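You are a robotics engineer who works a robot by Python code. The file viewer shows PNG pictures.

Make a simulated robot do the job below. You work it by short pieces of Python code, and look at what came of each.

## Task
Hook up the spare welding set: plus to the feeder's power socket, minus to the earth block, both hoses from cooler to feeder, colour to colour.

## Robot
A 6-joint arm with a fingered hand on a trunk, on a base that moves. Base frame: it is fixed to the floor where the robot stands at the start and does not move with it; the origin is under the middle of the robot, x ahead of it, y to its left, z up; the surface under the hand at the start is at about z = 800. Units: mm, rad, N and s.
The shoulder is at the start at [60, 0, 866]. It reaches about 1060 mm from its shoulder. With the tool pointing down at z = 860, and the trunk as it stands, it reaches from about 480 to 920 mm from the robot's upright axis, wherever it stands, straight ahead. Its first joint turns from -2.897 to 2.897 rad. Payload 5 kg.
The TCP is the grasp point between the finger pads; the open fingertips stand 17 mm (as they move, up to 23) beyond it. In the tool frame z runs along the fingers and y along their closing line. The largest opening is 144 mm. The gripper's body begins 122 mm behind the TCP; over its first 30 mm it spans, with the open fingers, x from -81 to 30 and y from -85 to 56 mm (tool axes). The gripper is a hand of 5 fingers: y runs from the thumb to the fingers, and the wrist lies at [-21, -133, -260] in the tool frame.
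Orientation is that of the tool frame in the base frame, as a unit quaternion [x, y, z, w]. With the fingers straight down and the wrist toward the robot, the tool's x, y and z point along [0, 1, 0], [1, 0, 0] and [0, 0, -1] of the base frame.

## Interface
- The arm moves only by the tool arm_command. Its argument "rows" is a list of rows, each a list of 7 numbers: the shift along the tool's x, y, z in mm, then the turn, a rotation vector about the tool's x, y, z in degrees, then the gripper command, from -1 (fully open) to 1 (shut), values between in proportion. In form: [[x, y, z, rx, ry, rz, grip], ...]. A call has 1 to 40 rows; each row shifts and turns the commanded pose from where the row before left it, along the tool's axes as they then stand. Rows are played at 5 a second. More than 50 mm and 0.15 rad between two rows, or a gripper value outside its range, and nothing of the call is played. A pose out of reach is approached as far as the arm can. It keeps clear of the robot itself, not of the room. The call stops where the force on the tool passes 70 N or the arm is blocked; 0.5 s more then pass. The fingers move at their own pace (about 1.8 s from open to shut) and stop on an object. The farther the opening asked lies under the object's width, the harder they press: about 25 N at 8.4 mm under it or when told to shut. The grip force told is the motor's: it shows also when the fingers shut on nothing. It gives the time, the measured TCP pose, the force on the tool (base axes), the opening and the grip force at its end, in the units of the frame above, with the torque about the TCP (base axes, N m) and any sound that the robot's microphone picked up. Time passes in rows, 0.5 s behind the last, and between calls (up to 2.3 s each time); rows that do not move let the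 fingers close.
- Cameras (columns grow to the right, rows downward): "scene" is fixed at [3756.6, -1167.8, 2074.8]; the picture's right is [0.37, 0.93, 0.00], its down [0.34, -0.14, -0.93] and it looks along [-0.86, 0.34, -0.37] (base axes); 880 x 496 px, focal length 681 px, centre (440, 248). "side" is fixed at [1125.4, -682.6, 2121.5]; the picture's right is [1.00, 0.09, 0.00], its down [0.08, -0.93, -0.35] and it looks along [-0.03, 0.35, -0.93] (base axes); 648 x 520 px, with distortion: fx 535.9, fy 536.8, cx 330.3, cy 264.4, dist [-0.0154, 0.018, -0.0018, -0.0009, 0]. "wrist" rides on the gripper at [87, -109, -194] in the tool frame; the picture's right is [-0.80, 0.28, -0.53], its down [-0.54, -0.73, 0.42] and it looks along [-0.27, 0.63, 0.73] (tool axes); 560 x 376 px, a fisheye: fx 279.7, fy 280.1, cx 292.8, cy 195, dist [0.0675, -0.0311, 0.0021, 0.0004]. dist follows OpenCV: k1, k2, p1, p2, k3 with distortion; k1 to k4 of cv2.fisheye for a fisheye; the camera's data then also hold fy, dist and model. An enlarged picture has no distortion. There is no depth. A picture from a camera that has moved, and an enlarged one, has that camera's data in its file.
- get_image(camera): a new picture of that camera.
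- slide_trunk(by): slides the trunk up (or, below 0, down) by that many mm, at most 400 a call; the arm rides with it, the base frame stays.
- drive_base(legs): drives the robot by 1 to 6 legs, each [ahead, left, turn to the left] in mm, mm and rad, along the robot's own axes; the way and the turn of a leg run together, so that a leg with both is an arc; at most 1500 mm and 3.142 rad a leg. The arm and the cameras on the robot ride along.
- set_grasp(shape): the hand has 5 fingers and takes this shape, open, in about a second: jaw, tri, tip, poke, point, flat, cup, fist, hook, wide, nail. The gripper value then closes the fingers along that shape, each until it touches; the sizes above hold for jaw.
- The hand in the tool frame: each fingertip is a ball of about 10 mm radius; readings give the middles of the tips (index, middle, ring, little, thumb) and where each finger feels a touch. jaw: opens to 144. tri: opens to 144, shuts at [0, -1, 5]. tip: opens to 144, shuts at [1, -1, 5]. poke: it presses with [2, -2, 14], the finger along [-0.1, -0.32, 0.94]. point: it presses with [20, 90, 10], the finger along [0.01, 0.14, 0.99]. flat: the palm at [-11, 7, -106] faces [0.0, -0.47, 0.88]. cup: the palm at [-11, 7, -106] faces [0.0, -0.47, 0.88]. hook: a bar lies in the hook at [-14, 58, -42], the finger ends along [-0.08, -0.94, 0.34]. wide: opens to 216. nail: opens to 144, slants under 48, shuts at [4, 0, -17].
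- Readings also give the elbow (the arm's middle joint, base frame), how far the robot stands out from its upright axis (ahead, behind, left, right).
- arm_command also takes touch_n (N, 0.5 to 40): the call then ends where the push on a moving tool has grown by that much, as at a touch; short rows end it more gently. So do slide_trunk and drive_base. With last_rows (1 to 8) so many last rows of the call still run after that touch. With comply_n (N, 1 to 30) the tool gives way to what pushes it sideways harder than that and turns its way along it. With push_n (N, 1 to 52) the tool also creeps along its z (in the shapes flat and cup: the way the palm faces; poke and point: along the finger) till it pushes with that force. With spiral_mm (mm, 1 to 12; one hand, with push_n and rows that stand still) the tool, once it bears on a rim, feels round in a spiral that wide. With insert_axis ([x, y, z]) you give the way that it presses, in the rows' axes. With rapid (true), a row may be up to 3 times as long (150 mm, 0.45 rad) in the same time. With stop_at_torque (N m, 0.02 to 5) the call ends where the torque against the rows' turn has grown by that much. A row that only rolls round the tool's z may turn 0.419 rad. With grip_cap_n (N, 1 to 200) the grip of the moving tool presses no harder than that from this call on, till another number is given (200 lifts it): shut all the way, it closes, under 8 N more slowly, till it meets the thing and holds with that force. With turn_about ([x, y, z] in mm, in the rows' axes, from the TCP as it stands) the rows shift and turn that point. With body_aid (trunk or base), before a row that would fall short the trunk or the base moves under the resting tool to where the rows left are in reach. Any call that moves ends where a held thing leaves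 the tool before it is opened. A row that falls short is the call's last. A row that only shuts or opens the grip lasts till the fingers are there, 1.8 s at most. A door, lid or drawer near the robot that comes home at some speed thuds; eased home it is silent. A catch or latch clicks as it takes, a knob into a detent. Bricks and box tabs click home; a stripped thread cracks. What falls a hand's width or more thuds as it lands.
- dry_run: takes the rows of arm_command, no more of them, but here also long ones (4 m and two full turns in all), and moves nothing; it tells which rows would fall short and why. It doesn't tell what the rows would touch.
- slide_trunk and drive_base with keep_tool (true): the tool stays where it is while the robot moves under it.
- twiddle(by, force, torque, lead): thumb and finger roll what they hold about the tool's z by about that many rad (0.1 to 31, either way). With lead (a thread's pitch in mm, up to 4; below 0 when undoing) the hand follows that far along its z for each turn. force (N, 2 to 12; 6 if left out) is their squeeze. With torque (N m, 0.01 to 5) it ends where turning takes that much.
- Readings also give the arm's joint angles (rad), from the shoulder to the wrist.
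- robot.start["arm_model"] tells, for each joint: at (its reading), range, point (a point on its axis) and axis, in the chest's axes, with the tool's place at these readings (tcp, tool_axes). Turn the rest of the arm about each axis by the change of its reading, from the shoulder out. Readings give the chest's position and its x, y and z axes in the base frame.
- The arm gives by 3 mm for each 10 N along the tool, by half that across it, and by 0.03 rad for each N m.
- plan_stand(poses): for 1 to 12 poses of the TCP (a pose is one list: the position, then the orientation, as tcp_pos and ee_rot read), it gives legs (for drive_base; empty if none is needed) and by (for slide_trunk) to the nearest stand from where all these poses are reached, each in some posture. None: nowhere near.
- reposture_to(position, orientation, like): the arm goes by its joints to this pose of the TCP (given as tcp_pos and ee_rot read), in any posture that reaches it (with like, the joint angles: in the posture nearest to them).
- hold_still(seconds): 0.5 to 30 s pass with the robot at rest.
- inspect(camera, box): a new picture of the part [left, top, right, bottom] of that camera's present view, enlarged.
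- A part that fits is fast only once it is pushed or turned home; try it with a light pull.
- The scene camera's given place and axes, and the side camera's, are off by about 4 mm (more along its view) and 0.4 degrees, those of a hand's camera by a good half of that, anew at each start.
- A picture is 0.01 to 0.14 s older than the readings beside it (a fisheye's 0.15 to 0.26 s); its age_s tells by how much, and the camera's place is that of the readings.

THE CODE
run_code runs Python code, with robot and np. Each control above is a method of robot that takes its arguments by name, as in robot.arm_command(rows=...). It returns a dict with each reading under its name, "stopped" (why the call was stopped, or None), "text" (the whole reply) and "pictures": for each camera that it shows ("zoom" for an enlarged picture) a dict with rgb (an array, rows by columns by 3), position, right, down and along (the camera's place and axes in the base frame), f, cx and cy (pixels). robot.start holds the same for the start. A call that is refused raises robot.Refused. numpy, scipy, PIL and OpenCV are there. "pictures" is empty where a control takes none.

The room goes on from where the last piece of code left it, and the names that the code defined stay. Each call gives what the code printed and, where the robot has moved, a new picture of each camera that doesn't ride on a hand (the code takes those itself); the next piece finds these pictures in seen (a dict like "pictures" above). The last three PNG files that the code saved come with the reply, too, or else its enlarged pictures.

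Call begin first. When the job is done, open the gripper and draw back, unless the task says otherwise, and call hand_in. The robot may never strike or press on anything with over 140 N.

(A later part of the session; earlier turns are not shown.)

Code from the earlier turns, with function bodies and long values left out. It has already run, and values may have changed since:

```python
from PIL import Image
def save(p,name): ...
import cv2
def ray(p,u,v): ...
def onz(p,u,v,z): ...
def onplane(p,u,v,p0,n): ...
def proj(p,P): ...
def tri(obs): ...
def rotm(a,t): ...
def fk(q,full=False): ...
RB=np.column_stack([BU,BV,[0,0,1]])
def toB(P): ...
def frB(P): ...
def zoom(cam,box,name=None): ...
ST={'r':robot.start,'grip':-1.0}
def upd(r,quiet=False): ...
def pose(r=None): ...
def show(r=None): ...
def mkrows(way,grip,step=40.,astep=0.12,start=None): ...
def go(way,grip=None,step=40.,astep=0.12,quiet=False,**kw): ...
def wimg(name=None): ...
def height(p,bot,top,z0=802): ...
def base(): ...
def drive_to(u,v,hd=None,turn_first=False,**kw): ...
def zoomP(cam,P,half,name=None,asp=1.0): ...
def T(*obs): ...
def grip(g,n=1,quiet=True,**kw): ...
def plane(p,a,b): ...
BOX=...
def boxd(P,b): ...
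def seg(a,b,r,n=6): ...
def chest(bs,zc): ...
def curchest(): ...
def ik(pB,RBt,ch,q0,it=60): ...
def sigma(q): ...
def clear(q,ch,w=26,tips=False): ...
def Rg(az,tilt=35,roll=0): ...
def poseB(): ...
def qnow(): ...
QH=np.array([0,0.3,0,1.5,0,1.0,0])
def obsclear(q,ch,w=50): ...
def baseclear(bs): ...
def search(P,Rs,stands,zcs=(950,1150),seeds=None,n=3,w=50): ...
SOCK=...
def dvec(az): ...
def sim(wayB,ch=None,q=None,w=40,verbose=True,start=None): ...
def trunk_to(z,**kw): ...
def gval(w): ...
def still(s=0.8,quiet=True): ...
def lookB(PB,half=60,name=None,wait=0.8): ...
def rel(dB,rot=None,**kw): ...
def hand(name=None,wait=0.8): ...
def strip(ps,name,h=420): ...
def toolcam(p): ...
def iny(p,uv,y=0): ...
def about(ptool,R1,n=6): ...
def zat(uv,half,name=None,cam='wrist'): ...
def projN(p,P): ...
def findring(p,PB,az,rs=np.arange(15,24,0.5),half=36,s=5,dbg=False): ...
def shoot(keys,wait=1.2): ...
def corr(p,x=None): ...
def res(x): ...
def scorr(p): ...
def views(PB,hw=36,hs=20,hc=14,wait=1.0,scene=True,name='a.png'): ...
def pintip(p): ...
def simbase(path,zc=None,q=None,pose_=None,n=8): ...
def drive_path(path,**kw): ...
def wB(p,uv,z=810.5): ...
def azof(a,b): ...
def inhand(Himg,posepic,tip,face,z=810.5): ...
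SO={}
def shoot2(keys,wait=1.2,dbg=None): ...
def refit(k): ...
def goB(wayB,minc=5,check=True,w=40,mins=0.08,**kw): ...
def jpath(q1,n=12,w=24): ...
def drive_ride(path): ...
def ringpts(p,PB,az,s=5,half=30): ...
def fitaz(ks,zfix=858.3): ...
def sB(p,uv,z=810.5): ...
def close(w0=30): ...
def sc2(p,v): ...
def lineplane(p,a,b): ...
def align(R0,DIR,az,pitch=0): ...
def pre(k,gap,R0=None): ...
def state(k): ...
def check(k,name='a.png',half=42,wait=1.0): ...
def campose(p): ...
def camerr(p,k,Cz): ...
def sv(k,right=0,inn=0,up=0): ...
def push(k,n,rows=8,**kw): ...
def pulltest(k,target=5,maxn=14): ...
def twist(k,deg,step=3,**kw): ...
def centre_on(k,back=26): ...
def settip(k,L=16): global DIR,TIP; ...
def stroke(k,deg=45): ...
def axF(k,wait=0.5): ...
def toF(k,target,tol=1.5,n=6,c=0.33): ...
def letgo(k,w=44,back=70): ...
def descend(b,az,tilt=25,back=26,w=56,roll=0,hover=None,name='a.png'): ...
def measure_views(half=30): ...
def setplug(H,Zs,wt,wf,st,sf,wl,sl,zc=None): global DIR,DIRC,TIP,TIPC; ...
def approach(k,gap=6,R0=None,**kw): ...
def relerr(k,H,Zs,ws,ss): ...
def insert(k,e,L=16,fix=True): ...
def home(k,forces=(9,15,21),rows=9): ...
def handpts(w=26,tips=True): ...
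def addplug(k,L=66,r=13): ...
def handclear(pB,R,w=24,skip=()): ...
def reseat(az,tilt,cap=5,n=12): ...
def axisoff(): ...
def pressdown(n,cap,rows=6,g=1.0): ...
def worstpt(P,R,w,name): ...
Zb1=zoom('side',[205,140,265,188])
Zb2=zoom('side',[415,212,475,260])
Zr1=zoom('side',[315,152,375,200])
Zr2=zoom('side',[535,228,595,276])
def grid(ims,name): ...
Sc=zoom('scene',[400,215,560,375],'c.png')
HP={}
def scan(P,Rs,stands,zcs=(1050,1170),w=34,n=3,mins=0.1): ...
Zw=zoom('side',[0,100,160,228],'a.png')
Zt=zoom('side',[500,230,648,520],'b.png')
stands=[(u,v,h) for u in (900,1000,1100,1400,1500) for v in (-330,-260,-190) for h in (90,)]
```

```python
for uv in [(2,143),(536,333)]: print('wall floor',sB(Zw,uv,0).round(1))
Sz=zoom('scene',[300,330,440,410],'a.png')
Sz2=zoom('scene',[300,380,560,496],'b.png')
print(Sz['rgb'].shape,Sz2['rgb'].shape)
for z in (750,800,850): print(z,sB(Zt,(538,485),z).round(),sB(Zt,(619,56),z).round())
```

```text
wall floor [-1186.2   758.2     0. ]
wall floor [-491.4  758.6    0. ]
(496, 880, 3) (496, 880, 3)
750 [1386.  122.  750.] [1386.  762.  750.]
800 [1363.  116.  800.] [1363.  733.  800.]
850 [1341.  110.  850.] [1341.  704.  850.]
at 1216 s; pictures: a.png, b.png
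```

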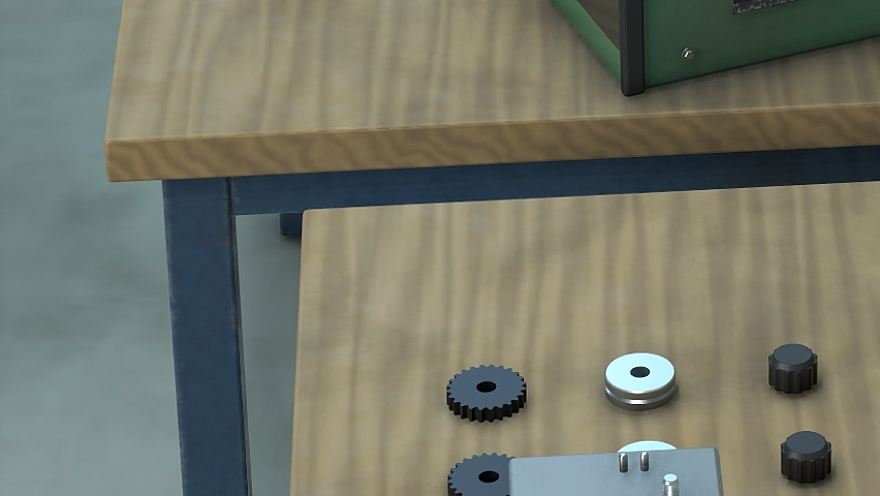

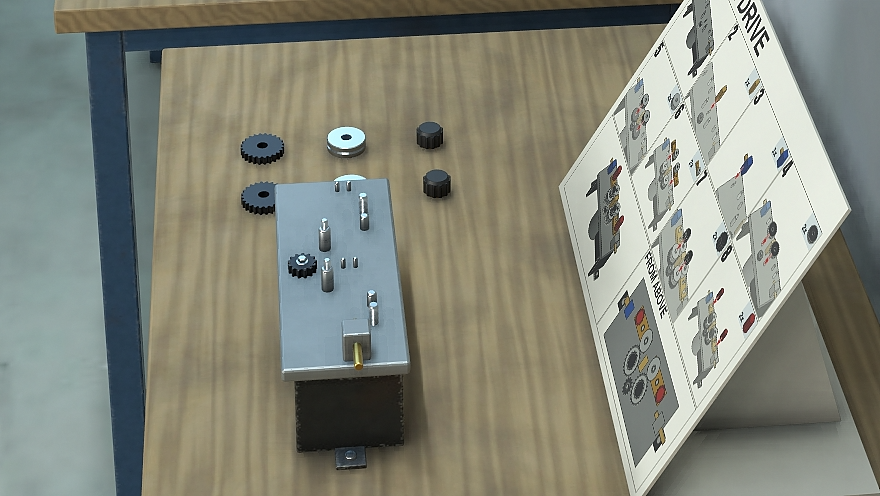

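```python
c2,e=T((sc2(Zt,116),538,485),(Sz,303,210));print('corner',c2,e)
zt=c2[2]
for nm,uv in [('gear',(262,150)),('knob',(430,140)),('poster bl',(560,187)),('poster br',(632,496)),('motor foot',(350,460))]:
    print(nm,toB(onz(Sz2,*uv,zt)).round())
o,d=ray(Sc,552,354);o=toB(o);d=RB.T@d
pl=toB(onz(Sz2,560,187,zt));print('poster top-left',(o+d*(pl[0]-o[0])/d[0]).round())
def baseclear(bs):
    legs=np.array([[30,35],[1208,35],[30,700],[1208,700],[1400,150]])
    d=np.linalg.norm(legs-np.array(bs[:2]),axis=1).min()-319-25
    for uu,v0 in ((30,35),(1208,35),(1400,150)):
        vv=np.clip(bs[1],v0,700);d=min(d,np.hypot(bs[0]-uu,bs[1]-vv)-319-20)
    return d
stands=[(u,v,90) for u in (850,900,950,1000,1450,1500,1550,1600) for v in (-300,-260,-230,-200,-160)]
scan((1170,683.5,816),{(a,t,r):Rg(a,t,r) for a in (170,180) for t in (20,25,30) for r in (0,-4)},stands,zcs=(950,1000,1080),n=3,mins=0.13)
```

```text
corner [1354.1  114.7  820.3] [1.0, 1.0]
gear [1549.  216.  820.]
knob [1548.  377.  820.]
poster bl [1638.  491.  820.]
poster br [2048.  492.  820.]
motor foot [1986.  278.  820.]
poster top-left [1638.  643. 1082.]
(170, 20, 0) 17 [(6, 'grn'), (12, 'wall'), (101, 'table2')]
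      ([(6, 'grn'), (72, 'grn')], (1500, -230, 90), 950, [-0.34, 1.11, 0.0, 0.61, -0.3, 0.82, 0.46], 0.14)
      ([(6, 'grn'), (72, 'grn')], (1500, -230, 90), 1000, [-0.34, 1.14, 0.0, 0.67, -0.28, 0.71, 0.5], 0.16)
      ([(6, 'grn'), (72, 'grn')], (1500, -230, 90), 1080, [-0.34, 1.24, 0.0, 0.69, -0.27, 0.58, 0.56], 0.17)
(170, 20, -4) 30 [(-5, 'grn'), (15, 'wall'), (103, 'table2')]
      ([(-5, 'grn'), (65, 'grn')], (1450, -260, 90), 1000, [-0.27, 1.14, 0.0, 0.69, -0.22, 0.61, 0.44], 0.17)
      ([(-5, 'grn'), (65, 'grn')], (1450, -260, 90), 1080, [-0.27, 1.25, 0.0, 0.69, -0.21, 0.48, 0.49], 0.17)
      ([(-5, 'grn'), (65, 'grn')], (1500, -230, 90), 950, [-0.35, 1.03, 0.0, 0.78, -0.33, 0.65, 0.57], 0.19)
(170, 25, 0) 22 [(13, 'wall'), (20, 'grn'), (94, 'table2')]
      ([(13, 'wall'), (87, 'grn')], (1450, -260, 90), 1000, [-0.24, 1.19, 0.0, 0.61, -0.05, 0.68, 0.31], 0.15)
      ([(13, 'wall'), (87, 'grn')], (1450, -260, 90), 1080, [-0.24, 1.29, 0.0, 0.62, 0.01, 0.56, 0.31], 0.15)
      ([(13, 'wall'), (87, 'grn')], (1500, -230, 90), 950, [-0.31, 1.05, 0.0, 0.73, -0.15, 0.69, 0.44], 0.18)
(170, 25, -4) 28 [(11, 'grn'), (16, 'wall'), (96, 'table2')]
      ([(11, 'grn'), (81, 'grn')], (1450, -260, 90), 1080, [-0.25, 1.22, 0.0, 0.76, 0.03, 0.39, 0.35], 0.17)
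      ([(11, 'grn'), (81, 'grn')], (1500, -260, 90), 950, [-0.31, 1.15, 0.0, 0.57, -0.19, 0.69, 0.45], 0.13)
      ([(11, 'grn'), (81, 'grn')], (1500, -260, 90), 1000, [-0.31, 1.19, 0.0, 0.62, -0.16, 0.58, 0.48], 0.15)
(170, 30, 0) 22 [(13, 'wall'), (35, 'grn'), (88, 'table2')]
      ([(13, 'wall'), (101, 'grn')], (1600, -200, 90), 1000, [-0.43, 1.1, 0.0, 0.8, -0.16, 0.51, 0.68], 0.2)
      ([(13, 'wall'), (101, 'grn')], (1600, -160, 90), 1000, [-0.46, 0.95, 0.0, 1.06, -0.2, 0.37, 0.8], 0.16)
      ([(13, 'wall'), (100, 'grn')], (1450, -260, 90), 1080, [-0.21, 1.26, 0.0, 0.7, 0.24, 0.47, 0.17], 0.16)
(170, 30, -4) 20 [(17, 'wall'), (27, 'grn'), (89, 'table2')]
      ([(17, 'wall'), (95, 'grn')], (1500, -260, 90), 1000, [-0.29, 1.16, 0.0, 0.72, 0.06, 0.47, 0.37], 0.18)
      ([(17, 'wall'), (95, 'grn')], (1500, -260, 90), 1080, [-0.29, 1.28, 0.0, 0.7, 0.14, 0.36, 0.35], 0.15)
      ([(17, 'wall'), (95, 'grn')], (1500, -230, 90), 950, [-0.3, 0.97, 0.0, 0.94, 0.05, 0.44, 0.4], 0.19)
(180, 20, 0) 11 [(10, 'wall'), (20, 'grn'), (106, 'table2')]
      ([(10, 'wall'), (95, 'grn')], (1500, -230, 90), 1080, [-0.3, 1.29, 0.0, 0.59, -0.0, 0.64, 0.15], 0.14)
      ([(10, 'wall'), (95, 'grn')], (1500, -200, 90), 950, [-0.31, 0.99, 0.0, 0.82, -0.05, 0.72, 0.16], 0.2)
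      ([(10, 'wall'), (95, 'grn')], (1500, -200, 90), 1000, [-0.31, 1.03, 0.0, 0.86, -0.01, 0.62, 0.17], 0.22)
(180, 20, -4) 21 [(13, 'grn'), (13, 'wall'), (108, 'table2')]
      ([(13, 'grn'), (91, 'grn')], (1550, -200, 90), 1080, [-0.38, 1.16, 0.0, 0.86, -0.07, 0.39, 0.37], 0.17)
      ([(13, 'grn'), (90, 'grn')], (1450, -260, 90), 1000, [-0.23, 1.21, 0.0, 0.57, 0.03, 0.69, 0.03], 0.13)
      ([(13, 'grn'), (90, 'grn')], (1450, -260, 90), 1080, [-0.23, 1.31, 0.0, 0.58, 0.11, 0.57, 0.02], 0.13)
(180, 25, 0) 14 [(10, 'wall'), (37, 'grn'), (99, 'table2')]
      ([(10, 'wall'), (110, 'grn')], (1500, -230, 90), 950, [-0.27, 1.13, 0.0, 0.59, 0.05, 0.8, 0.07], 0.14)
      ([(10, 'wall'), (110, 'grn')], (1500, -230, 90), 1000, [-0.27, 1.17, 0.0, 0.65, 0.11, 0.7, 0.06], 0.15)
      ([(10, 'wall'), (110, 'grn')], (1500, -230, 90), 1080, [-0.27, 1.27, 0.0, 0.65, 0.2, 0.58, 0.03], 0.15)
(180, 25, -4) 20 [(13, 'wall'), (30, 'grn'), (101, 'table2')]
      ([(13, 'wall'), (106, 'grn')], (1450, -260, 90), 1080, [-0.2, 1.3, 0.0, 0.62, 0.33, 0.53, -0.14], 0.13)
      ([(13, 'wall'), (106, 'grn')], (1500, -230, 90), 950, [-0.28, 1.04, 0.0, 0.77, 0.13, 0.62, 0.06], 0.19)
      ([(13, 'wall'), (106, 'grn')], (1500, -230, 90), 1000, [-0.28, 1.09, 0.0, 0.81, 0.21, 0.52, 0.03], 0.18)
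(180, 30, 0) 14 [(10, 'wall'), (54, 'grn'), (93, 'table2')]
      ([(10, 'wall'), (116, 'wall')], (1500, -230, 90), 950, [-0.25, 1.1, 0.0, 0.67, 0.23, 0.73, -0.01], 0.16)
      ([(10, 'wall'), (116, 'wall')], (1500, -230, 90), 1000, [-0.25, 1.15, 0.0, 0.71, 0.31, 0.64, -0.05], 0.16)
      ([(10, 'wall'), (116, 'wall')], (1500, -230, 90), 1080, [-0.25, 1.26, 0.0, 0.7, 0.43, 0.54, -0.13], 0.15)
(180, 30, -4) 14 [(13, 'wall'), (48, 'grn'), (94, 'table2')]
      ([(13, 'wall'), (120, 'grn')], (1500, -230, 90), 950, [-0.25, 1.03, 0.0, 0.82, 0.35, 0.57, -0.07], 0.18)
      ([(13, 'wall'), (120, 'grn')], (1500, -230, 90), 1000, [-0.25, 1.09, 0.0, 0.85, 0.45, 0.49, -0.14], 0.16)
      ([(13, 'wall'), (120, 'grn')], (1500, -200, 90), 950, [-0.26, 0.91, 0.0, 1.03, 0.46, 0.47, -0.13], 0.17)
at 1216 s; pictures: none, as the robot has not moved
```

```python
BOX['table2']=((1354+500,115+320),0,500,320,700,821)
BOX['parts2']=((1800,290),0,290,120,820,960)
BOX['poster']=((1843,590),0,210,110,820,1090)
stands=[(u,v,90) for u in (750,850) for v in (-260,-220,-180)]
scan((860,619,816),{(a,t,r):Rg(a,t,r) for a in (180,190) for t in (0,5,10) for r in (8,12,16)},stands,zcs=(1050,1120,1170),n=1,mins=0.13)
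```

```text
(180, 0, 8) 18 [(11, 'yel'), (35, 'grn'), (68, 'wall')]
      ([(11, 'yel'), (3, 'yel')], (750, -260, 90), 1120, [0.18, 1.19, 0.0, 0.79, -0.07, 0.78, -0.47], 0.19)
(180, 0, 12) 15 [(26, 'yel'), (51, 'grn'), (65, 'wall')]
      ([(18, 'bench'), (18, 'yel')], (750, -180, 90), 1120, [0.2, 0.96, 0.0, 1.2, -0.01, 0.65, -0.48], 0.28)
(180, 0, 16) 12 [(43, 'yel'), (62, 'wall'), (67, 'grn')]
      ([(15, 'bench'), (30, 'yel')], (850, -180, 90), 1170, [0.05, 1.06, 0.0, 1.14, -0.15, 0.68, -0.24], 0.27)
(180, 5, 8) 18 [(20, 'yel'), (28, 'grn'), (67, 'wall')]
      ([(20, 'yel'), (17, 'grn')], (750, -260, 90), 1170, [0.21, 1.3, 0.0, 0.71, 0.08, 0.77, -0.55], 0.17)
(180, 5, 12) 15 [(38, 'yel'), (44, 'grn'), (65, 'wall')]
      ([(18, 'bench'), (31, 'yel')], (850, -220, 90), 1170, [0.08, 1.14, 0.0, 1.0, 0.01, 0.67, -0.35], 0.24)
(180, 5, 16) 12 [(53, 'yel'), (59, 'grn'), (62, 'wall')]
      ([(15, 'bench'), (39, 'yel')], (850, -180, 90), 1170, [0.08, 1.06, 0.0, 1.13, -0.0, 0.69, -0.34], 0.27)
(180, 10, 8) 18 [(20, 'grn'), (20, 'yel'), (65, 'grnH')]
      ([(20, 'grn'), (8, 'grn')], (750, -260, 90), 1050, [0.24, 1.15, 0.0, 0.7, 0.08, 0.99, -0.6], 0.16)
(180, 10, 12) 15 [(35, 'grn'), (39, 'yel'), (65, 'wall')]
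      ([(18, 'bench'), (24, 'grn')], (750, -220, 90), 1050, [0.25, 1.04, 0.0, 0.89, 0.06, 0.98, -0.6], 0.21)
(180, 10, 16) 12 [(50, 'grn'), (55, 'yel'), (62, 'wall')]
      ([(15, 'bench'), (39, 'grn')], (750, -180, 90), 1120, [0.25, 1.05, 0.0, 1.03, 0.1, 0.88, -0.61], 0.24)
(190, 0, 8) 18 [(8, 'yel'), (35, 'grn'), (64, 'wall')]
      ([(8, 'yel'), (17, 'yel')], (750, -220, 90), 1120, [0.21, 1.06, 0.0, 1.02, 0.14, 0.71, -0.79], 0.24)
(190, 0, 12) 15 [(22, 'yel'), (52, 'grn'), (60, 'wall')]
      ([(18, 'bench'), (29, 'yel')], (850, -180, 90), 1120, [0.07, 0.94, 0.0, 1.23, 0.03, 0.64, -0.55], 0.27)
(190, 0, 16) 12 [(37, 'yel'), (56, 'wall'), (69, 'grn')]
      ([(15, 'bench'), (35, 'yel')], (850, -180, 90), 1170, [0.06, 1.07, 0.0, 1.11, -0.04, 0.71, -0.52], 0.26)
(190, 5, 8) 17 [(12, 'yel'), (31, 'grn'), (64, 'wall')]
      ([(12, 'yel'), (19, 'grn')], (750, -260, 90), 1050, [0.23, 1.19, 0.0, 0.61, 0.03, 1.08, -0.8], 0.13)
(190, 5, 12) 12 [(27, 'yel'), (47, 'grn'), (60, 'wall')]
      ([(18, 'bench'), (36, 'grn')], (750, -180, 90), 1170, [0.24, 1.1, 0.0, 1.08, 0.22, 0.73, -0.86], 0.24)
(190, 5, 16) 12 [(42, 'yel'), (57, 'wall'), (64, 'grn')]
      ([(15, 'bench'), (46, 'yel')], (850, -180, 90), 1170, [0.09, 1.09, 0.0, 1.07, 0.07, 0.76, -0.61], 0.25)
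(190, 10, 8) 15 [(15, 'yel'), (25, 'grn'), (59, 'grnH')]
      ([(15, 'yel'), (14, 'grn')], (750, -220, 90), 1050, [0.27, 1.04, 0.0, 0.9, 0.2, 0.98, -0.89], 0.21)
(190, 10, 12) 12 [(31, 'yel'), (41, 'grn'), (61, 'wall')]
      ([(18, 'bench'), (30, 'grn')], (750, -220, 90), 1050, [0.26, 1.11, 0.0, 0.75, 0.07, 1.13, -0.83], 0.17)
(190, 10, 16) 9 [(46, 'yel'), (57, 'wall'), (58, 'grn')]
      ([(15, 'bench'), (46, 'grn')], (750, -180, 90), 1120, [0.26, 1.1, 0.0, 0.93, 0.11, 1.0, -0.84], 0.22)
at 1216 s; pictures: none, as the robot has not moved
```

```python
trunk_to(900)
drive_ride([(900,-640,90)])
print(poseB()[0])
dbg=[]
c=(np.array(SOCK['ccold'][0])+np.array(SOCK['chot'][0]))/2
for off,R in [(sv('ccold',30,-110,20),Rg(109.5,35)),(sv('ccold',90,-90,0),Rg(120,45)),(sv('ccold',20,-120,10),Rg(100,30,-20))]:
    goB([(c+off,R)],w=44,step=25,astep=0.1,quiet=True)
    shoot2(['ccold','chot'],dbg=dbg)
strip(dbg,'a.png') if False else None
Image.fromarray(np.vstack([np.hstack([cv2.resize(d,(400,400)) for d in dbg[0::2]]),np.hstack([cv2.resize(d,(400,400)) for d in dbg[1::2]])])).save('a.png')
```

```text
t 1217.2 stop None | B [ 442.5  -23.6 1048.6] F_B [-0.3  0.8 -0.4] M_B [ 0.01 -0.02  0.02] w 46.7 gf 0.1 q [-0.22  0.33  0.    1.28 -1.48  1.67  1.44]
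    stops so far: 1, the hardest at 118 N
   chest 899.0
t 1220.5 stop None | B [ 951.    95.  1049.2] F_B [-1.1 -0.3 -0.5] M_B [0.   0.02 0.01] w 46.7 gf 0.1 q [-0.22  0.33  0.    1.28 -1.47  1.67  1.44]
    stops so far: 1, the hardest at 118 N
   base [ 892.6 -640.5   90.1]
[ 950.994   95.04  1049.2  ]
   ccold [1064.   251.7  858.8] 19.25 57
   chot [1149.1  281.8  859.4] 19.19 58
   ccold [1062.5  251.2  857.6] 19.35 58
   chot [1148.2  281.4  857.9] 19.32 57
Traceback (most recent call last):
  File "code150", line 8, in <module>
    goB([(c+off,R)],w=44,step=25,astep=0.1,quiet=True)
    ~~~^^^^^^^^^^^^^^^^^^^^^^^^^^^^^^^^^^^^^^^^^^^^^^^
  File "code58", line 5, in goB
    assert s['e']<0.01 and s['c']>=minc and s['jump']<0.7 and s['s']>mins,('unsafe',s)
           ^^^^^^^^^^^^^^^^^^^^^^^^^^^^^^^^^^^^^^^^^^^^^^^^^^^^^^^^^^^^^^
AssertionError: ('unsafe', {'e': 7.899905490685187e-05, 's': np.float64(0.06084560199018477), 'jump': np.float64(1.0140271986816711), 'c': 62, 'q': array([ 0.185,  0.465,  0.   ,  1.635, -1.687,  0.771,  2.211])})
at 1227 s; pictures: scene, side, 1028_zoom.png, 1032_zoom.png, 1033_zoom.png
```

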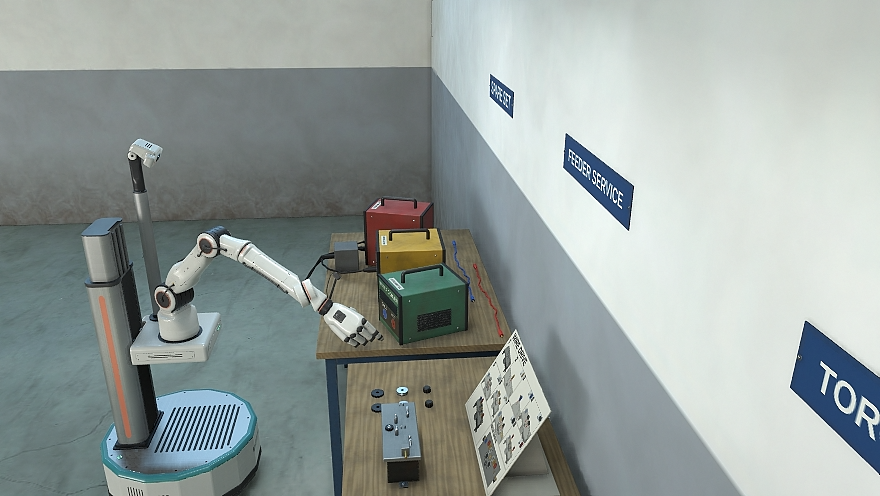

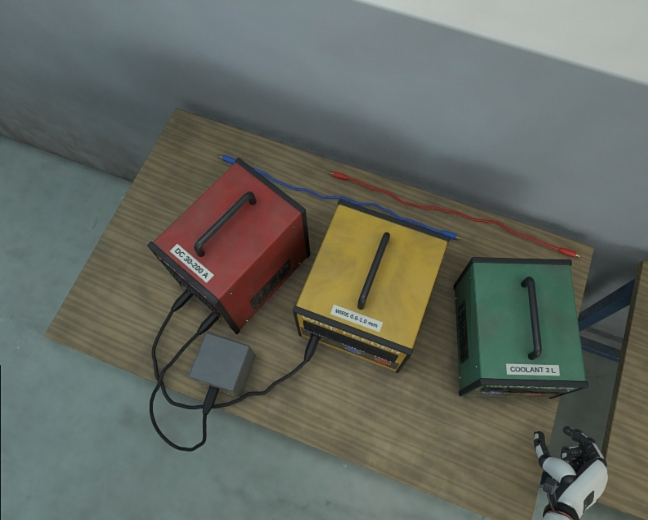

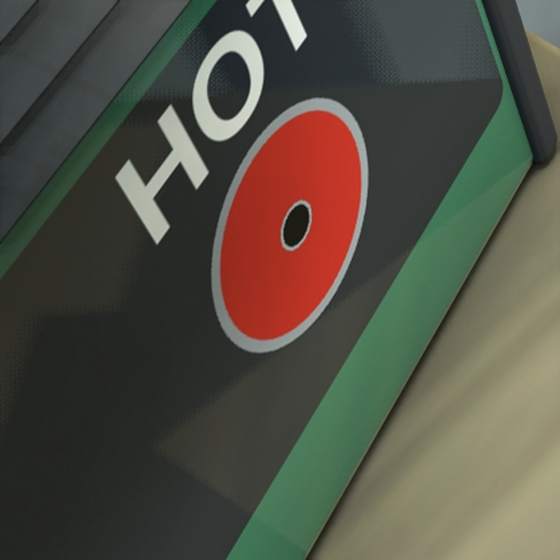

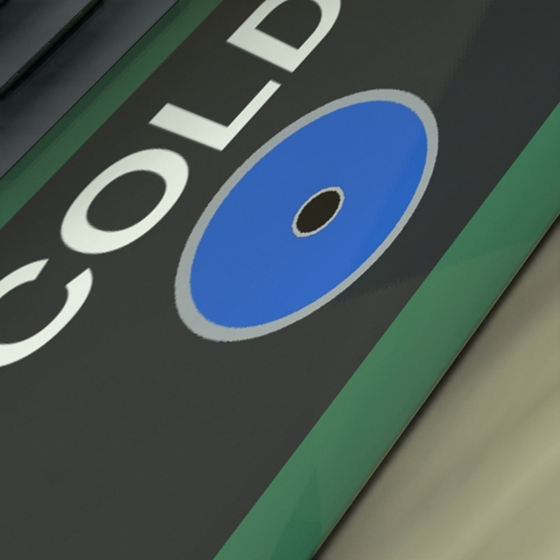

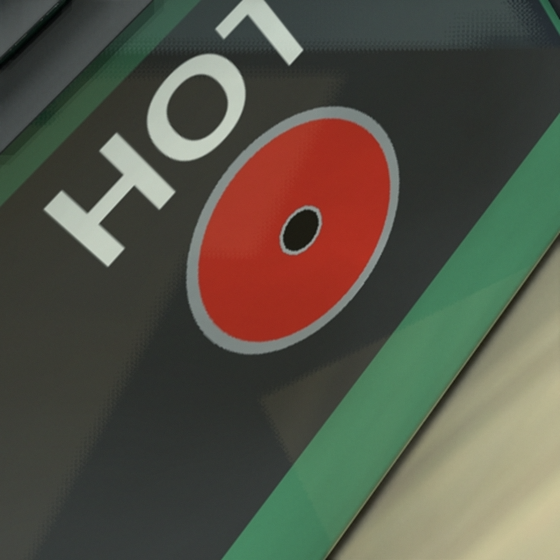

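```python
print(qnow(),{k_:len(v) for k_,v in SO.items()})
SO['ccold']=SO['ccold'][-2:];SO['chot']=SO['chot'][-2:]
SOCK['ccold']=(np.array([1063.2,251.5,858.2]),109.4);SOCK['chot']=(np.array([1148.6,281.6,858.4]),109.4)
fitaz(['ccold','chot'])
pb,Rb=poseB()
for way in ([(pb+[-40,-40,150],Rb),([1000,120,1150],Rg(140,20))],[([1100,120,1050],Rg(115,30)),([1000,120,1150],Rg(140,20))]):
    sim(way)
```

```text
[0.518 0.637 0.    1.358 0.721 0.298 0.049] {'plus': 5, 'minus': 5, 'earth': 4, 'power': 6, 'fcold': 6, 'fhot': 6, 'ccold': 2, 'chot': 2}
['ccold', 'chot'] az 109.55 rms 0.028 [[0.87, 0.6, 19.25], [-0.79, -0.64, 19.35], [0.56, 1.01, 19.17], [-0.4, -0.54, 19.3]]
sim: err 0.000 smin 0.12 jump 0.14 [(72, 'table2'), (162, 'bench')] [ 0.2   0.37  0.    0.87 -0.45  1.4   0.22]
sim: err 0.000 smin 0.12 jump 0.23 [(76, 'table2'), (163, 'bench')] [ 0.2   0.37  0.    0.87 -0.45  1.4   0.22]
at 1227 s; pictures: none, as the robot has not moved
```

```python
goB([([1100,120,1050],Rg(115,30)),([1000,100,1150],Rg(140,20))],w=44)
trunk_to(1170)
Rp=Rg(180,5,12)
goB([([900,100,1280],Rp)],w=44)
ch=chest((850,-220,90),1170);pb,Rb=poseB();b0=base()
st=(pb+[850-b0[0],-220-b0[1],0],Rb);print(st[0])
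s=sim([([860,619,1150],Rp),([860,619,900],Rp),([860,619,816],Rp)],ch=ch,start=st,w=36)
```

```text
sim: err 0.000 smin 0.12 jump 0.23 [(76, 'table2'), (163, 'bench')] [ 0.21  0.29  0.    0.98 -0.43  1.36  0.23]
t 1229.7 stop None | B [ 999.4  100.7 1152.5] F_B [0.1 0.2 0.4] M_B [-0.03  0.02  0.04] w 46.7 gf 0.0 q [ 0.21  0.3   0.    0.96 -0.45  1.38  0.22]
    joints allow a turn about the tool's z of: [0.524, -1.396] / stops so far: 1, the hardest at 118 N
t 1233.5 stop None | B [ 999.6  101.2 1422.7] F_B [-0.3  0.3  1.1] M_B [ 0.02 -0.03  0.03] w 46.7 gf 0.1 q [ 0.21  0.3   0.    0.96 -0.44  1.38  0.22]
    stops so far: 1, the hardest at 118 N
   chest 1168.9
sim: err 0.000 smin 0.22 jump 0.10 [(231, 'yel'), (422, 'yel')] [ 0.09  0.5   0.    0.93 -0.34  1.53 -0.5 ]
t 1235.4 stop None | B [ 901.    98.8 1281.5] F_B [-0.3 -0.8 -0.1] M_B [ 0.02 -0.01 -0.01] w 46.7 gf 0.0 q [ 0.09  0.5   0.    0.92 -0.34  1.53 -0.51]
    joints allow a turn about the tool's z of: [1.047, -0.698] / stops so far: 1, the hardest at 118 N
[ 858.547  519.335 1281.5  ]
sim: err 0.000 smin 0.14 jump 0.10 [(18, 'bench'), (31, 'yel')] [ 0.08  1.14  0.    1.    0.01  0.67 -0.35]
at 1235 s; pictures: scene, side
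```

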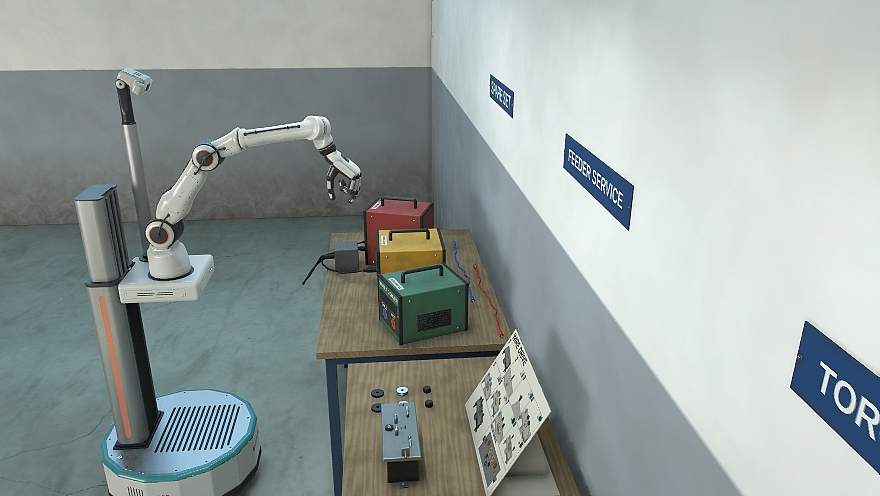

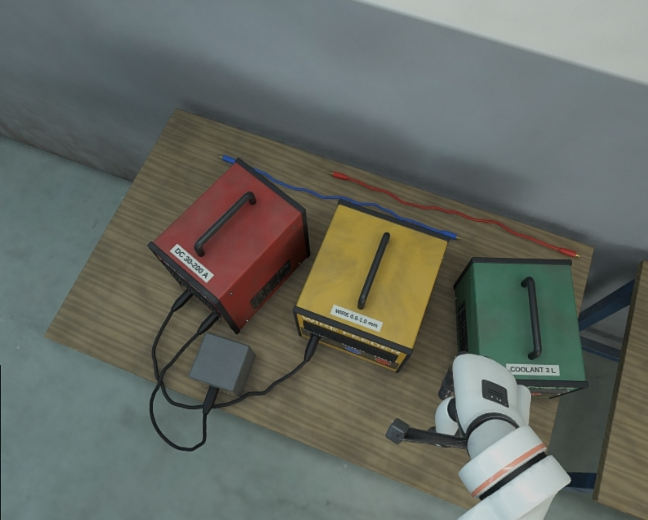

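```python
print(toB(robot.start['pictures']['side']['position']))
drive_to(850,-350,90)
r=drive_to(850,-220,90)
if not r['stopped']:
    grip(gval(38),2)
    goB([([860,612,1150],Rp),([860,612,1000],Rp)],w=38,step=25)
    goB([([860,612,900],Rp)],w=38,step=5,touch_n=6)
    p=lookB([860,619,807],60,'a.png')
    Sc=zoom('scene',[360,130,560,330],'b.png')
```

```text
[ 776.381  -28.934 2121.5  ]
t 1237.5 stop None | B [ 856.1  389.4 1282.4] F_B [ 0.3 -0.   1.1] M_B [ 0.04 -0.02 -0.03] w 46.7 gf 0.1 q [ 0.09  0.49  0.    0.93 -0.34  1.53 -0.51]
    stops so far: 1, the hardest at 118 N
   base [ 848.7 -351.    90.4]
t 1239.1 stop None | B [ 860.1  521.9 1280. ] F_B [0.6 0.5 0.2] M_B [-0.06 -0.01  0.03] w 46.7 gf 0.1 q [ 0.09  0.5   0.    0.92 -0.34  1.54 -0.51]
    stops so far: 1, the hardest at 118 N
   base [ 850.6 -215.4   89.8]
sim: err 0.000 smin 0.17 jump 0.10 [(70, 'wall'), (124, 'yel')] [ 0.08  0.85  0.    1.04 -0.11  0.96 -0.37]
t 1243.4 stop None | B [ 860.6  612.9 1001.2] F_B [ 0.2 -0.3  0.5] M_B [0.02 0.01 0.  ] w 36.5 gf 0.1 q [ 0.08  0.85  0.    1.04 -0.12  0.96 -0.36]
    joints allow a turn about the tool's z of: [1.047, -0.698] / stops so far: 1, the hardest at 118 N
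sim: err 0.000 smin 0.25 jump 0.05 [(53, 'yel'), (52, 'yel')] [ 0.08  0.97  0.    1.1  -0.03  0.76 -0.35]
t 1247.9 stop None | B [860.3 614.8 899.4] F_B [-0.   0.4 -1. ] M_B [0.05 0.01 0.01] w 36.5 gf 0.0 q [ 0.08  0.96  0.    1.1  -0.02  0.75 -0.36]
    joints allow a turn about the tool's z of: [1.222, -0.873] / stops so far: 1, the hardest at 118 N
at 1249 s; pictures: scene, side, a.png, b.png
```

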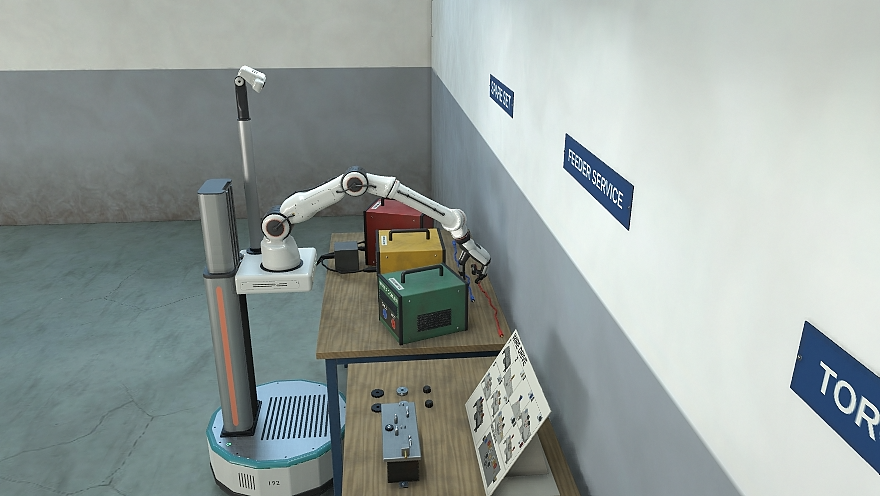

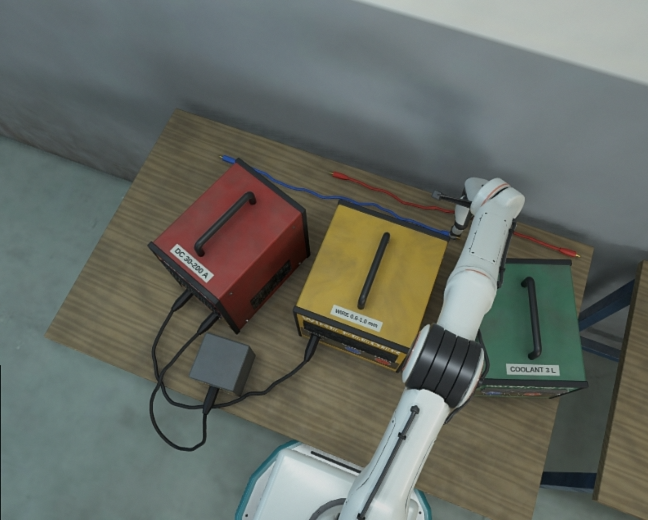

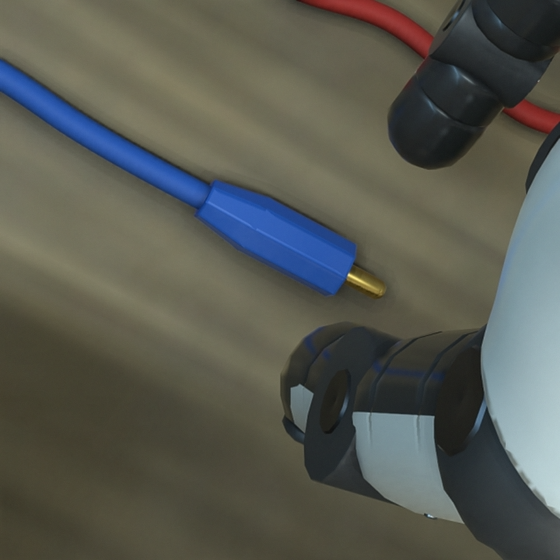

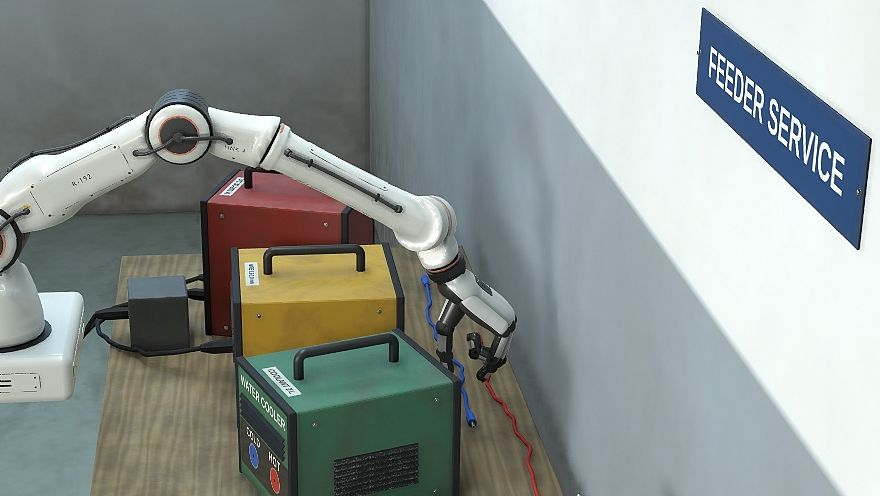

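```python
tl=wB(p,(203,197),807);fc=wB(p,(344,269),807);tp=wB(p,(385,291),807);print(tl,fc,tp,azof(tp,tl),np.linalg.norm(fc-tl),np.linalg.norm(tp-fc))
a=azof(tl,tp)%360
c=fc+dvec(a)*16;Rp=Rg(a,5,11)
def pinchpose(c,R,z):   # TCP so that the pinch line passes over c, TCP at height z
    P=np.array(c,float)-R@np.array([0,0,9.]);P[2]=z;return P
goB([(pinchpose(c,Rp,870),Rp),(pinchpose(c,Rp,830),Rp)],w=38,step=4,touch_n=5)
if not ST['r']['stopped']:
    goB([(pinchpose(c,Rp,810),Rp)],step=1.5,touch_n=2.5,check=False)
H=hand('a.png');print(H['pose'][0])
Sc=zoom('scene',[420,200,520,320],'b.png')
```

```text
[833.237 620.264 807.   ] [876.287 621.284 807.   ] [889.411 621.336 807.   ] 1.093154818615369 43.062202473606206 13.123871829746065
sim: err 0.000 smin 0.25 jump 0.04 [(32, 'bench'), (36, 'yel')] [ 0.08  1.1   0.    1.04  0.04  0.66 -0.39]
t 1252.7 stop None | B [860.4 620.7 829. ] F_B [-0.6  0.4 -0.2] M_B [0. 0. 0.] w 36.5 gf 0.0 q [ 0.08  1.09  0.    1.05  0.05  0.65 -0.38]
    joints allow a turn about the tool's z of: [1.047, -0.698] / stops so far: 1, the hardest at 118 N
t 1254.7 stop stopped in row 7: the force on the tool changed by as much as was asked; the commanded pose now lies on the row's line, as far along as the tool got | B [860.5 622.8 823.4] F_B [ 0.9 -0.4  0.7] M_B [ 0.03  0.02 -0.01] w 36.5 gf 0.0 q [ 0.08  1.1   0.    1.04  0.05  0.64 -0.38]
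    touch: [[3.7, 31.4, 17.9], -, -, -, -] / joints allow a turn about the tool's z of: [1.047, -0.698] / stops so far: 1, the hardest at 118 N / stopped in row 7: the force on the tool changed by as much as was asked; the commanded pose now lies on the row's line, as far along as the tool got
[860.37  622.788 823.5  ]
at 1255 s; pictures: scene, side, a.png, b.png
```

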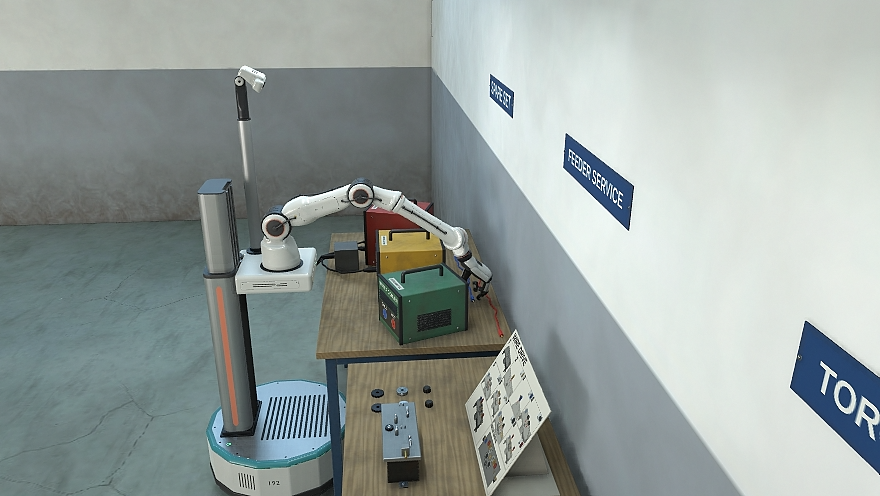

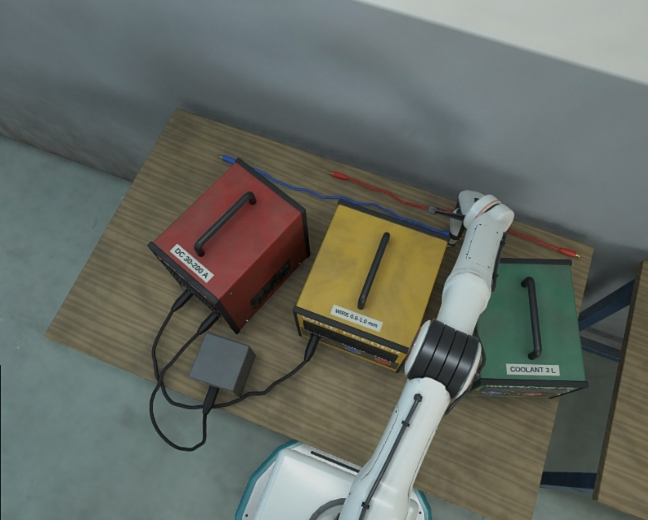

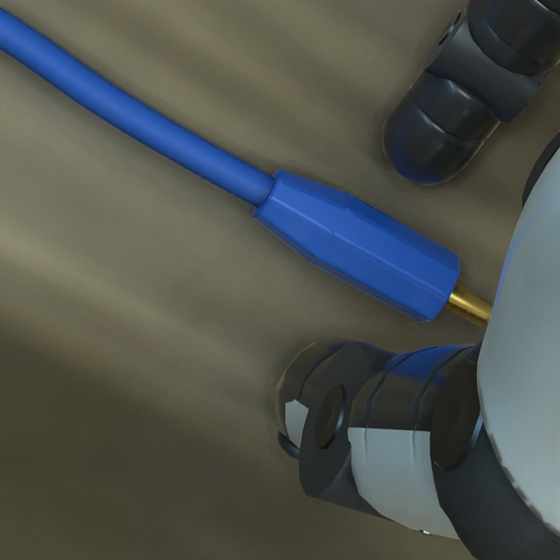

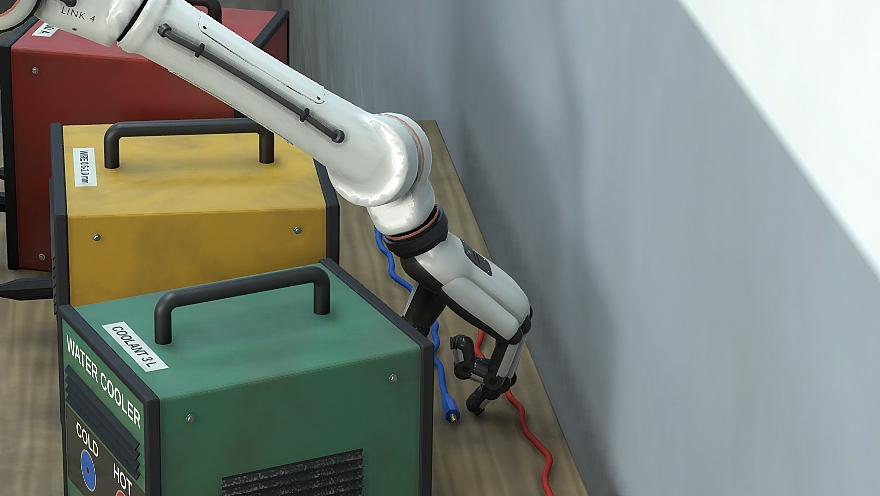

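```python
goB([([860,620,960],Rp)],w=38,step=15,quiet=True)
goB([([860,600,1130],Rg(180,5,0))],w=38,step=25,quiet=True)
ims=[]
def snapf():
    still(0.6);pb,Rb=poseB();z=zoomP('scene',frB(pb+[0,0,25]),22,None,1.0);ims.append(cv2.resize(z['rgb'],(420,420)));print(ST['r']['opening'] if 'opening' in ST['r'] else '',ST['r']['fingertips'][0],ST['r']['fingertips'][4])
grip(gval(16.5),3);snapf()
upd(robot.set_grasp(shape='nail'),True)
for w in (48,36,26,16.5,8):
    grip(gval(w),3);snapf()
Image.fromarray(np.vstack([np.hstack(ims[:3]),np.hstack(ims[3:])])).save('a.png')
print(ST['r'].keys())
```

```text
[1.1, 18.3, 6.2] [-0.8, -19.2, 3.5]
 [1.4, 33.7, -15.7] [2.6, -36.4, -18.0]
 [3.0, 28.5, -15.6] [3.2, -28.4, -18.2]
 [3.4, 22.8, -15.4] [3.1, -25.1, -17.9]
 [4.3, 18.6, -16.4] [3.3, -19.7, -17.6]
 [4.5, 14.3, -15.3] [3.2, -15.0, -18.5]
dict_keys(['stopped', 'text', 't', 'tcp_pos', 'ee_rot', 'force', 'mean force', 'moment', 'gripper_width', 'grip_force', 'shape', 'fingertips', 'joint angles', 'elbow', 'trunk travel left (down, up)', 'robot x, y, heading', 'stands out', 'chest position', 'chest axes', 'stops so far', 'pictures'])
at 1274 s; pictures: scene, side, a.png
```

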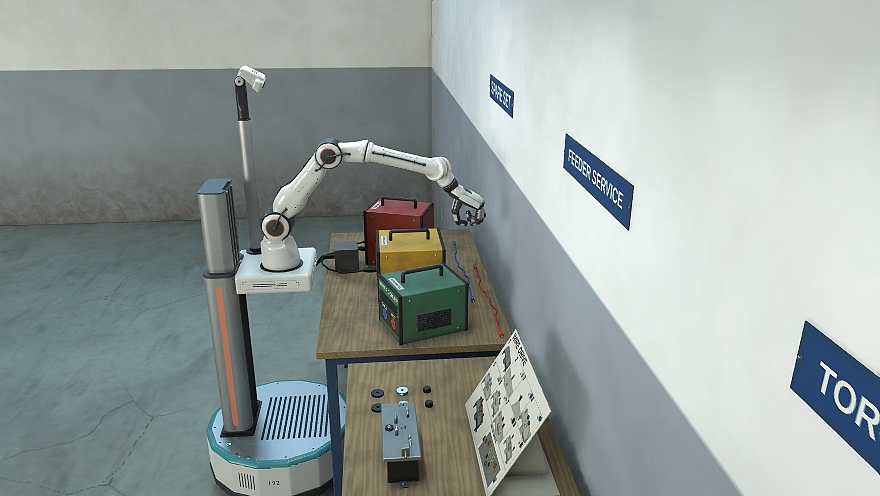

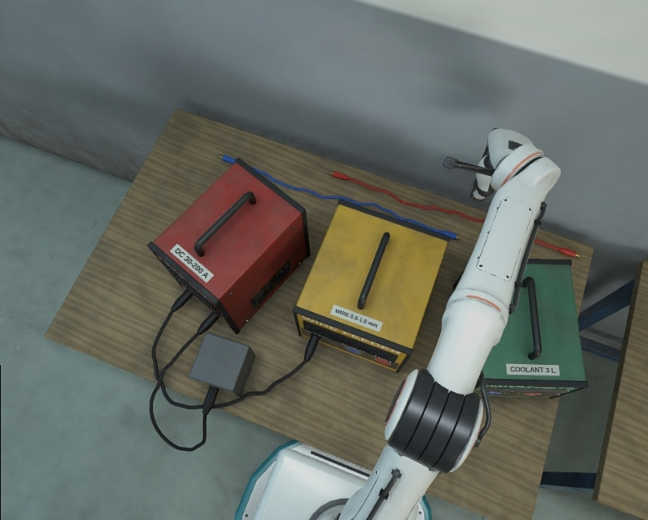

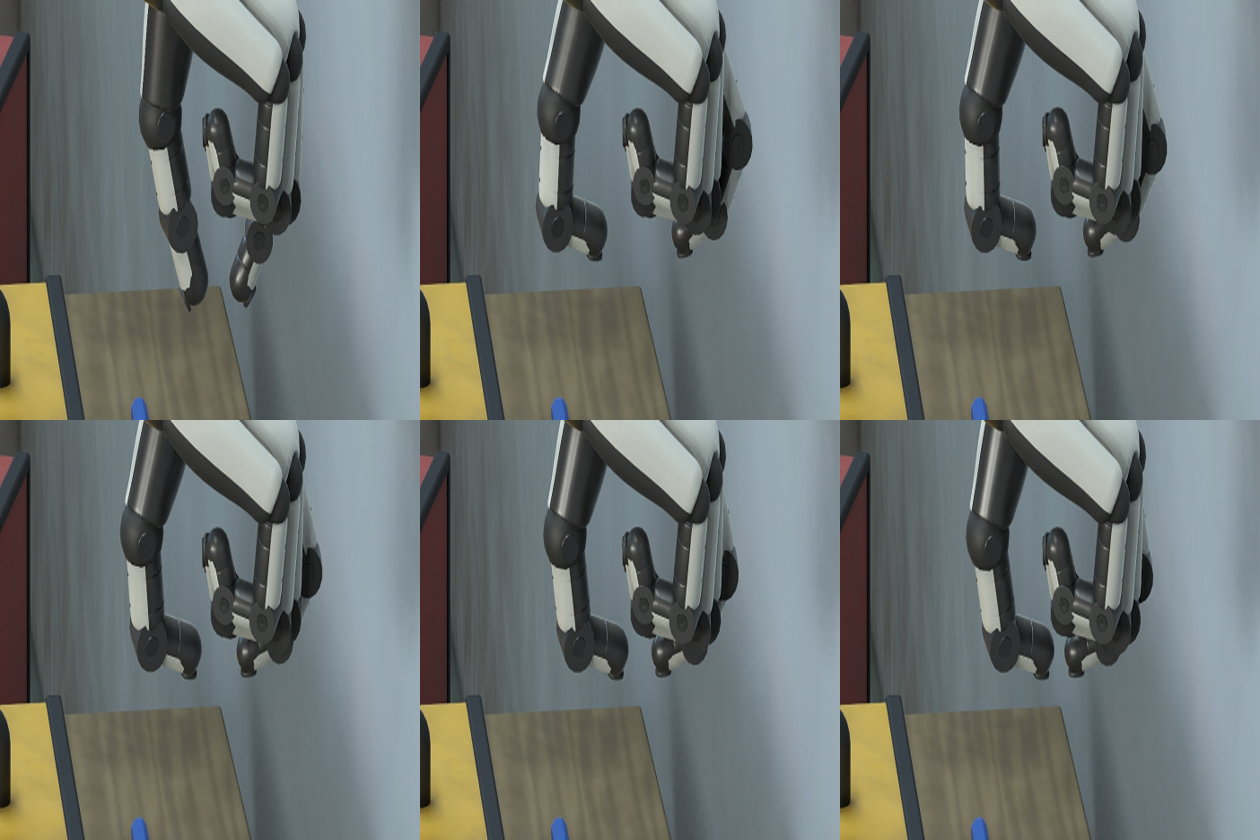

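```python
upd(robot.set_grasp(shape='tip'),True)
grip(gval(34),3)
goB([([880,500,1280],Rg(178,15,0))],w=34,quiet=True)
drive_ride([(850,-520,90),(1490,-520,90)])
print(poseB()[0],ST['r']['stands out'],ST['r']['trunk travel left (down, up)'])
Rp=Rg(178,20,-3)
for bs,zc in [((1490,-235,90),1000),((1490,-235,90),1050),((1480,-235,100),1050)]:
    ch=chest(bs,zc);q,e=ik(np.array([1250,480,1200.]),Rp,ch,qnow(),80)
    print(bs,zc,round(baseclear(bs)));s=sim([([1190,640,1050],Rp),([1172,680,900],Rp),([1170,683,816],Rp)],ch=ch,q=q,start=(np.array([1250,480,1200.]),Rp),w=30)
```

```text
t 1281.4 stop None | B [ 881.8  192.9 1279.2] F_B [ 0.4  0.5 -0.6] M_B [ 0.04 -0.01  0.01] w 33.3 gf 0.0 q [ 0.22  0.23  0.    1.39  0.1   1.09 -0.52]
    stops so far: 1, the hardest at 118 N
   base [ 850.9 -525.7   90.1]
t 1285.0 stop None | B [1511.8  198.6 1279.1] F_B [ 0.7  0.2 -1.5] M_B [-0.02 -0.02 -0.02] w 33.3 gf 0.1 q [ 0.22  0.23  0.    1.39  0.1   1.09 -0.52]
    stops so far: 1, the hardest at 118 N
   base [1483.4 -516.    90.2]
[1511.769  198.556 1279.1  ] [780.0, 319.0, 319.0, 319.0] [-579.0, 11.0]
(1490, -235, 90) 1000 46
sim: err 0.000 smin 0.15 jump 0.13 [(11, 'grn'), (87, 'grn')] [-0.3   1.12  0.    0.72 -0.06  0.62  0.22]
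(1490, -235, 90) 1050 46
sim: err 0.000 smin 0.18 jump 0.11 [(11, 'grn'), (87, 'grn')] [-0.3   1.18  0.    0.74 -0.02  0.53  0.22]
(1480, -235, 100) 1050 39
sim: err 0.000 smin 0.19 jump 0.10 [(11, 'grn'), (87, 'grn')] [-0.09  1.16  0.    0.78  0.03  0.51  0.17]
at 1285 s; pictures: scene, side
```

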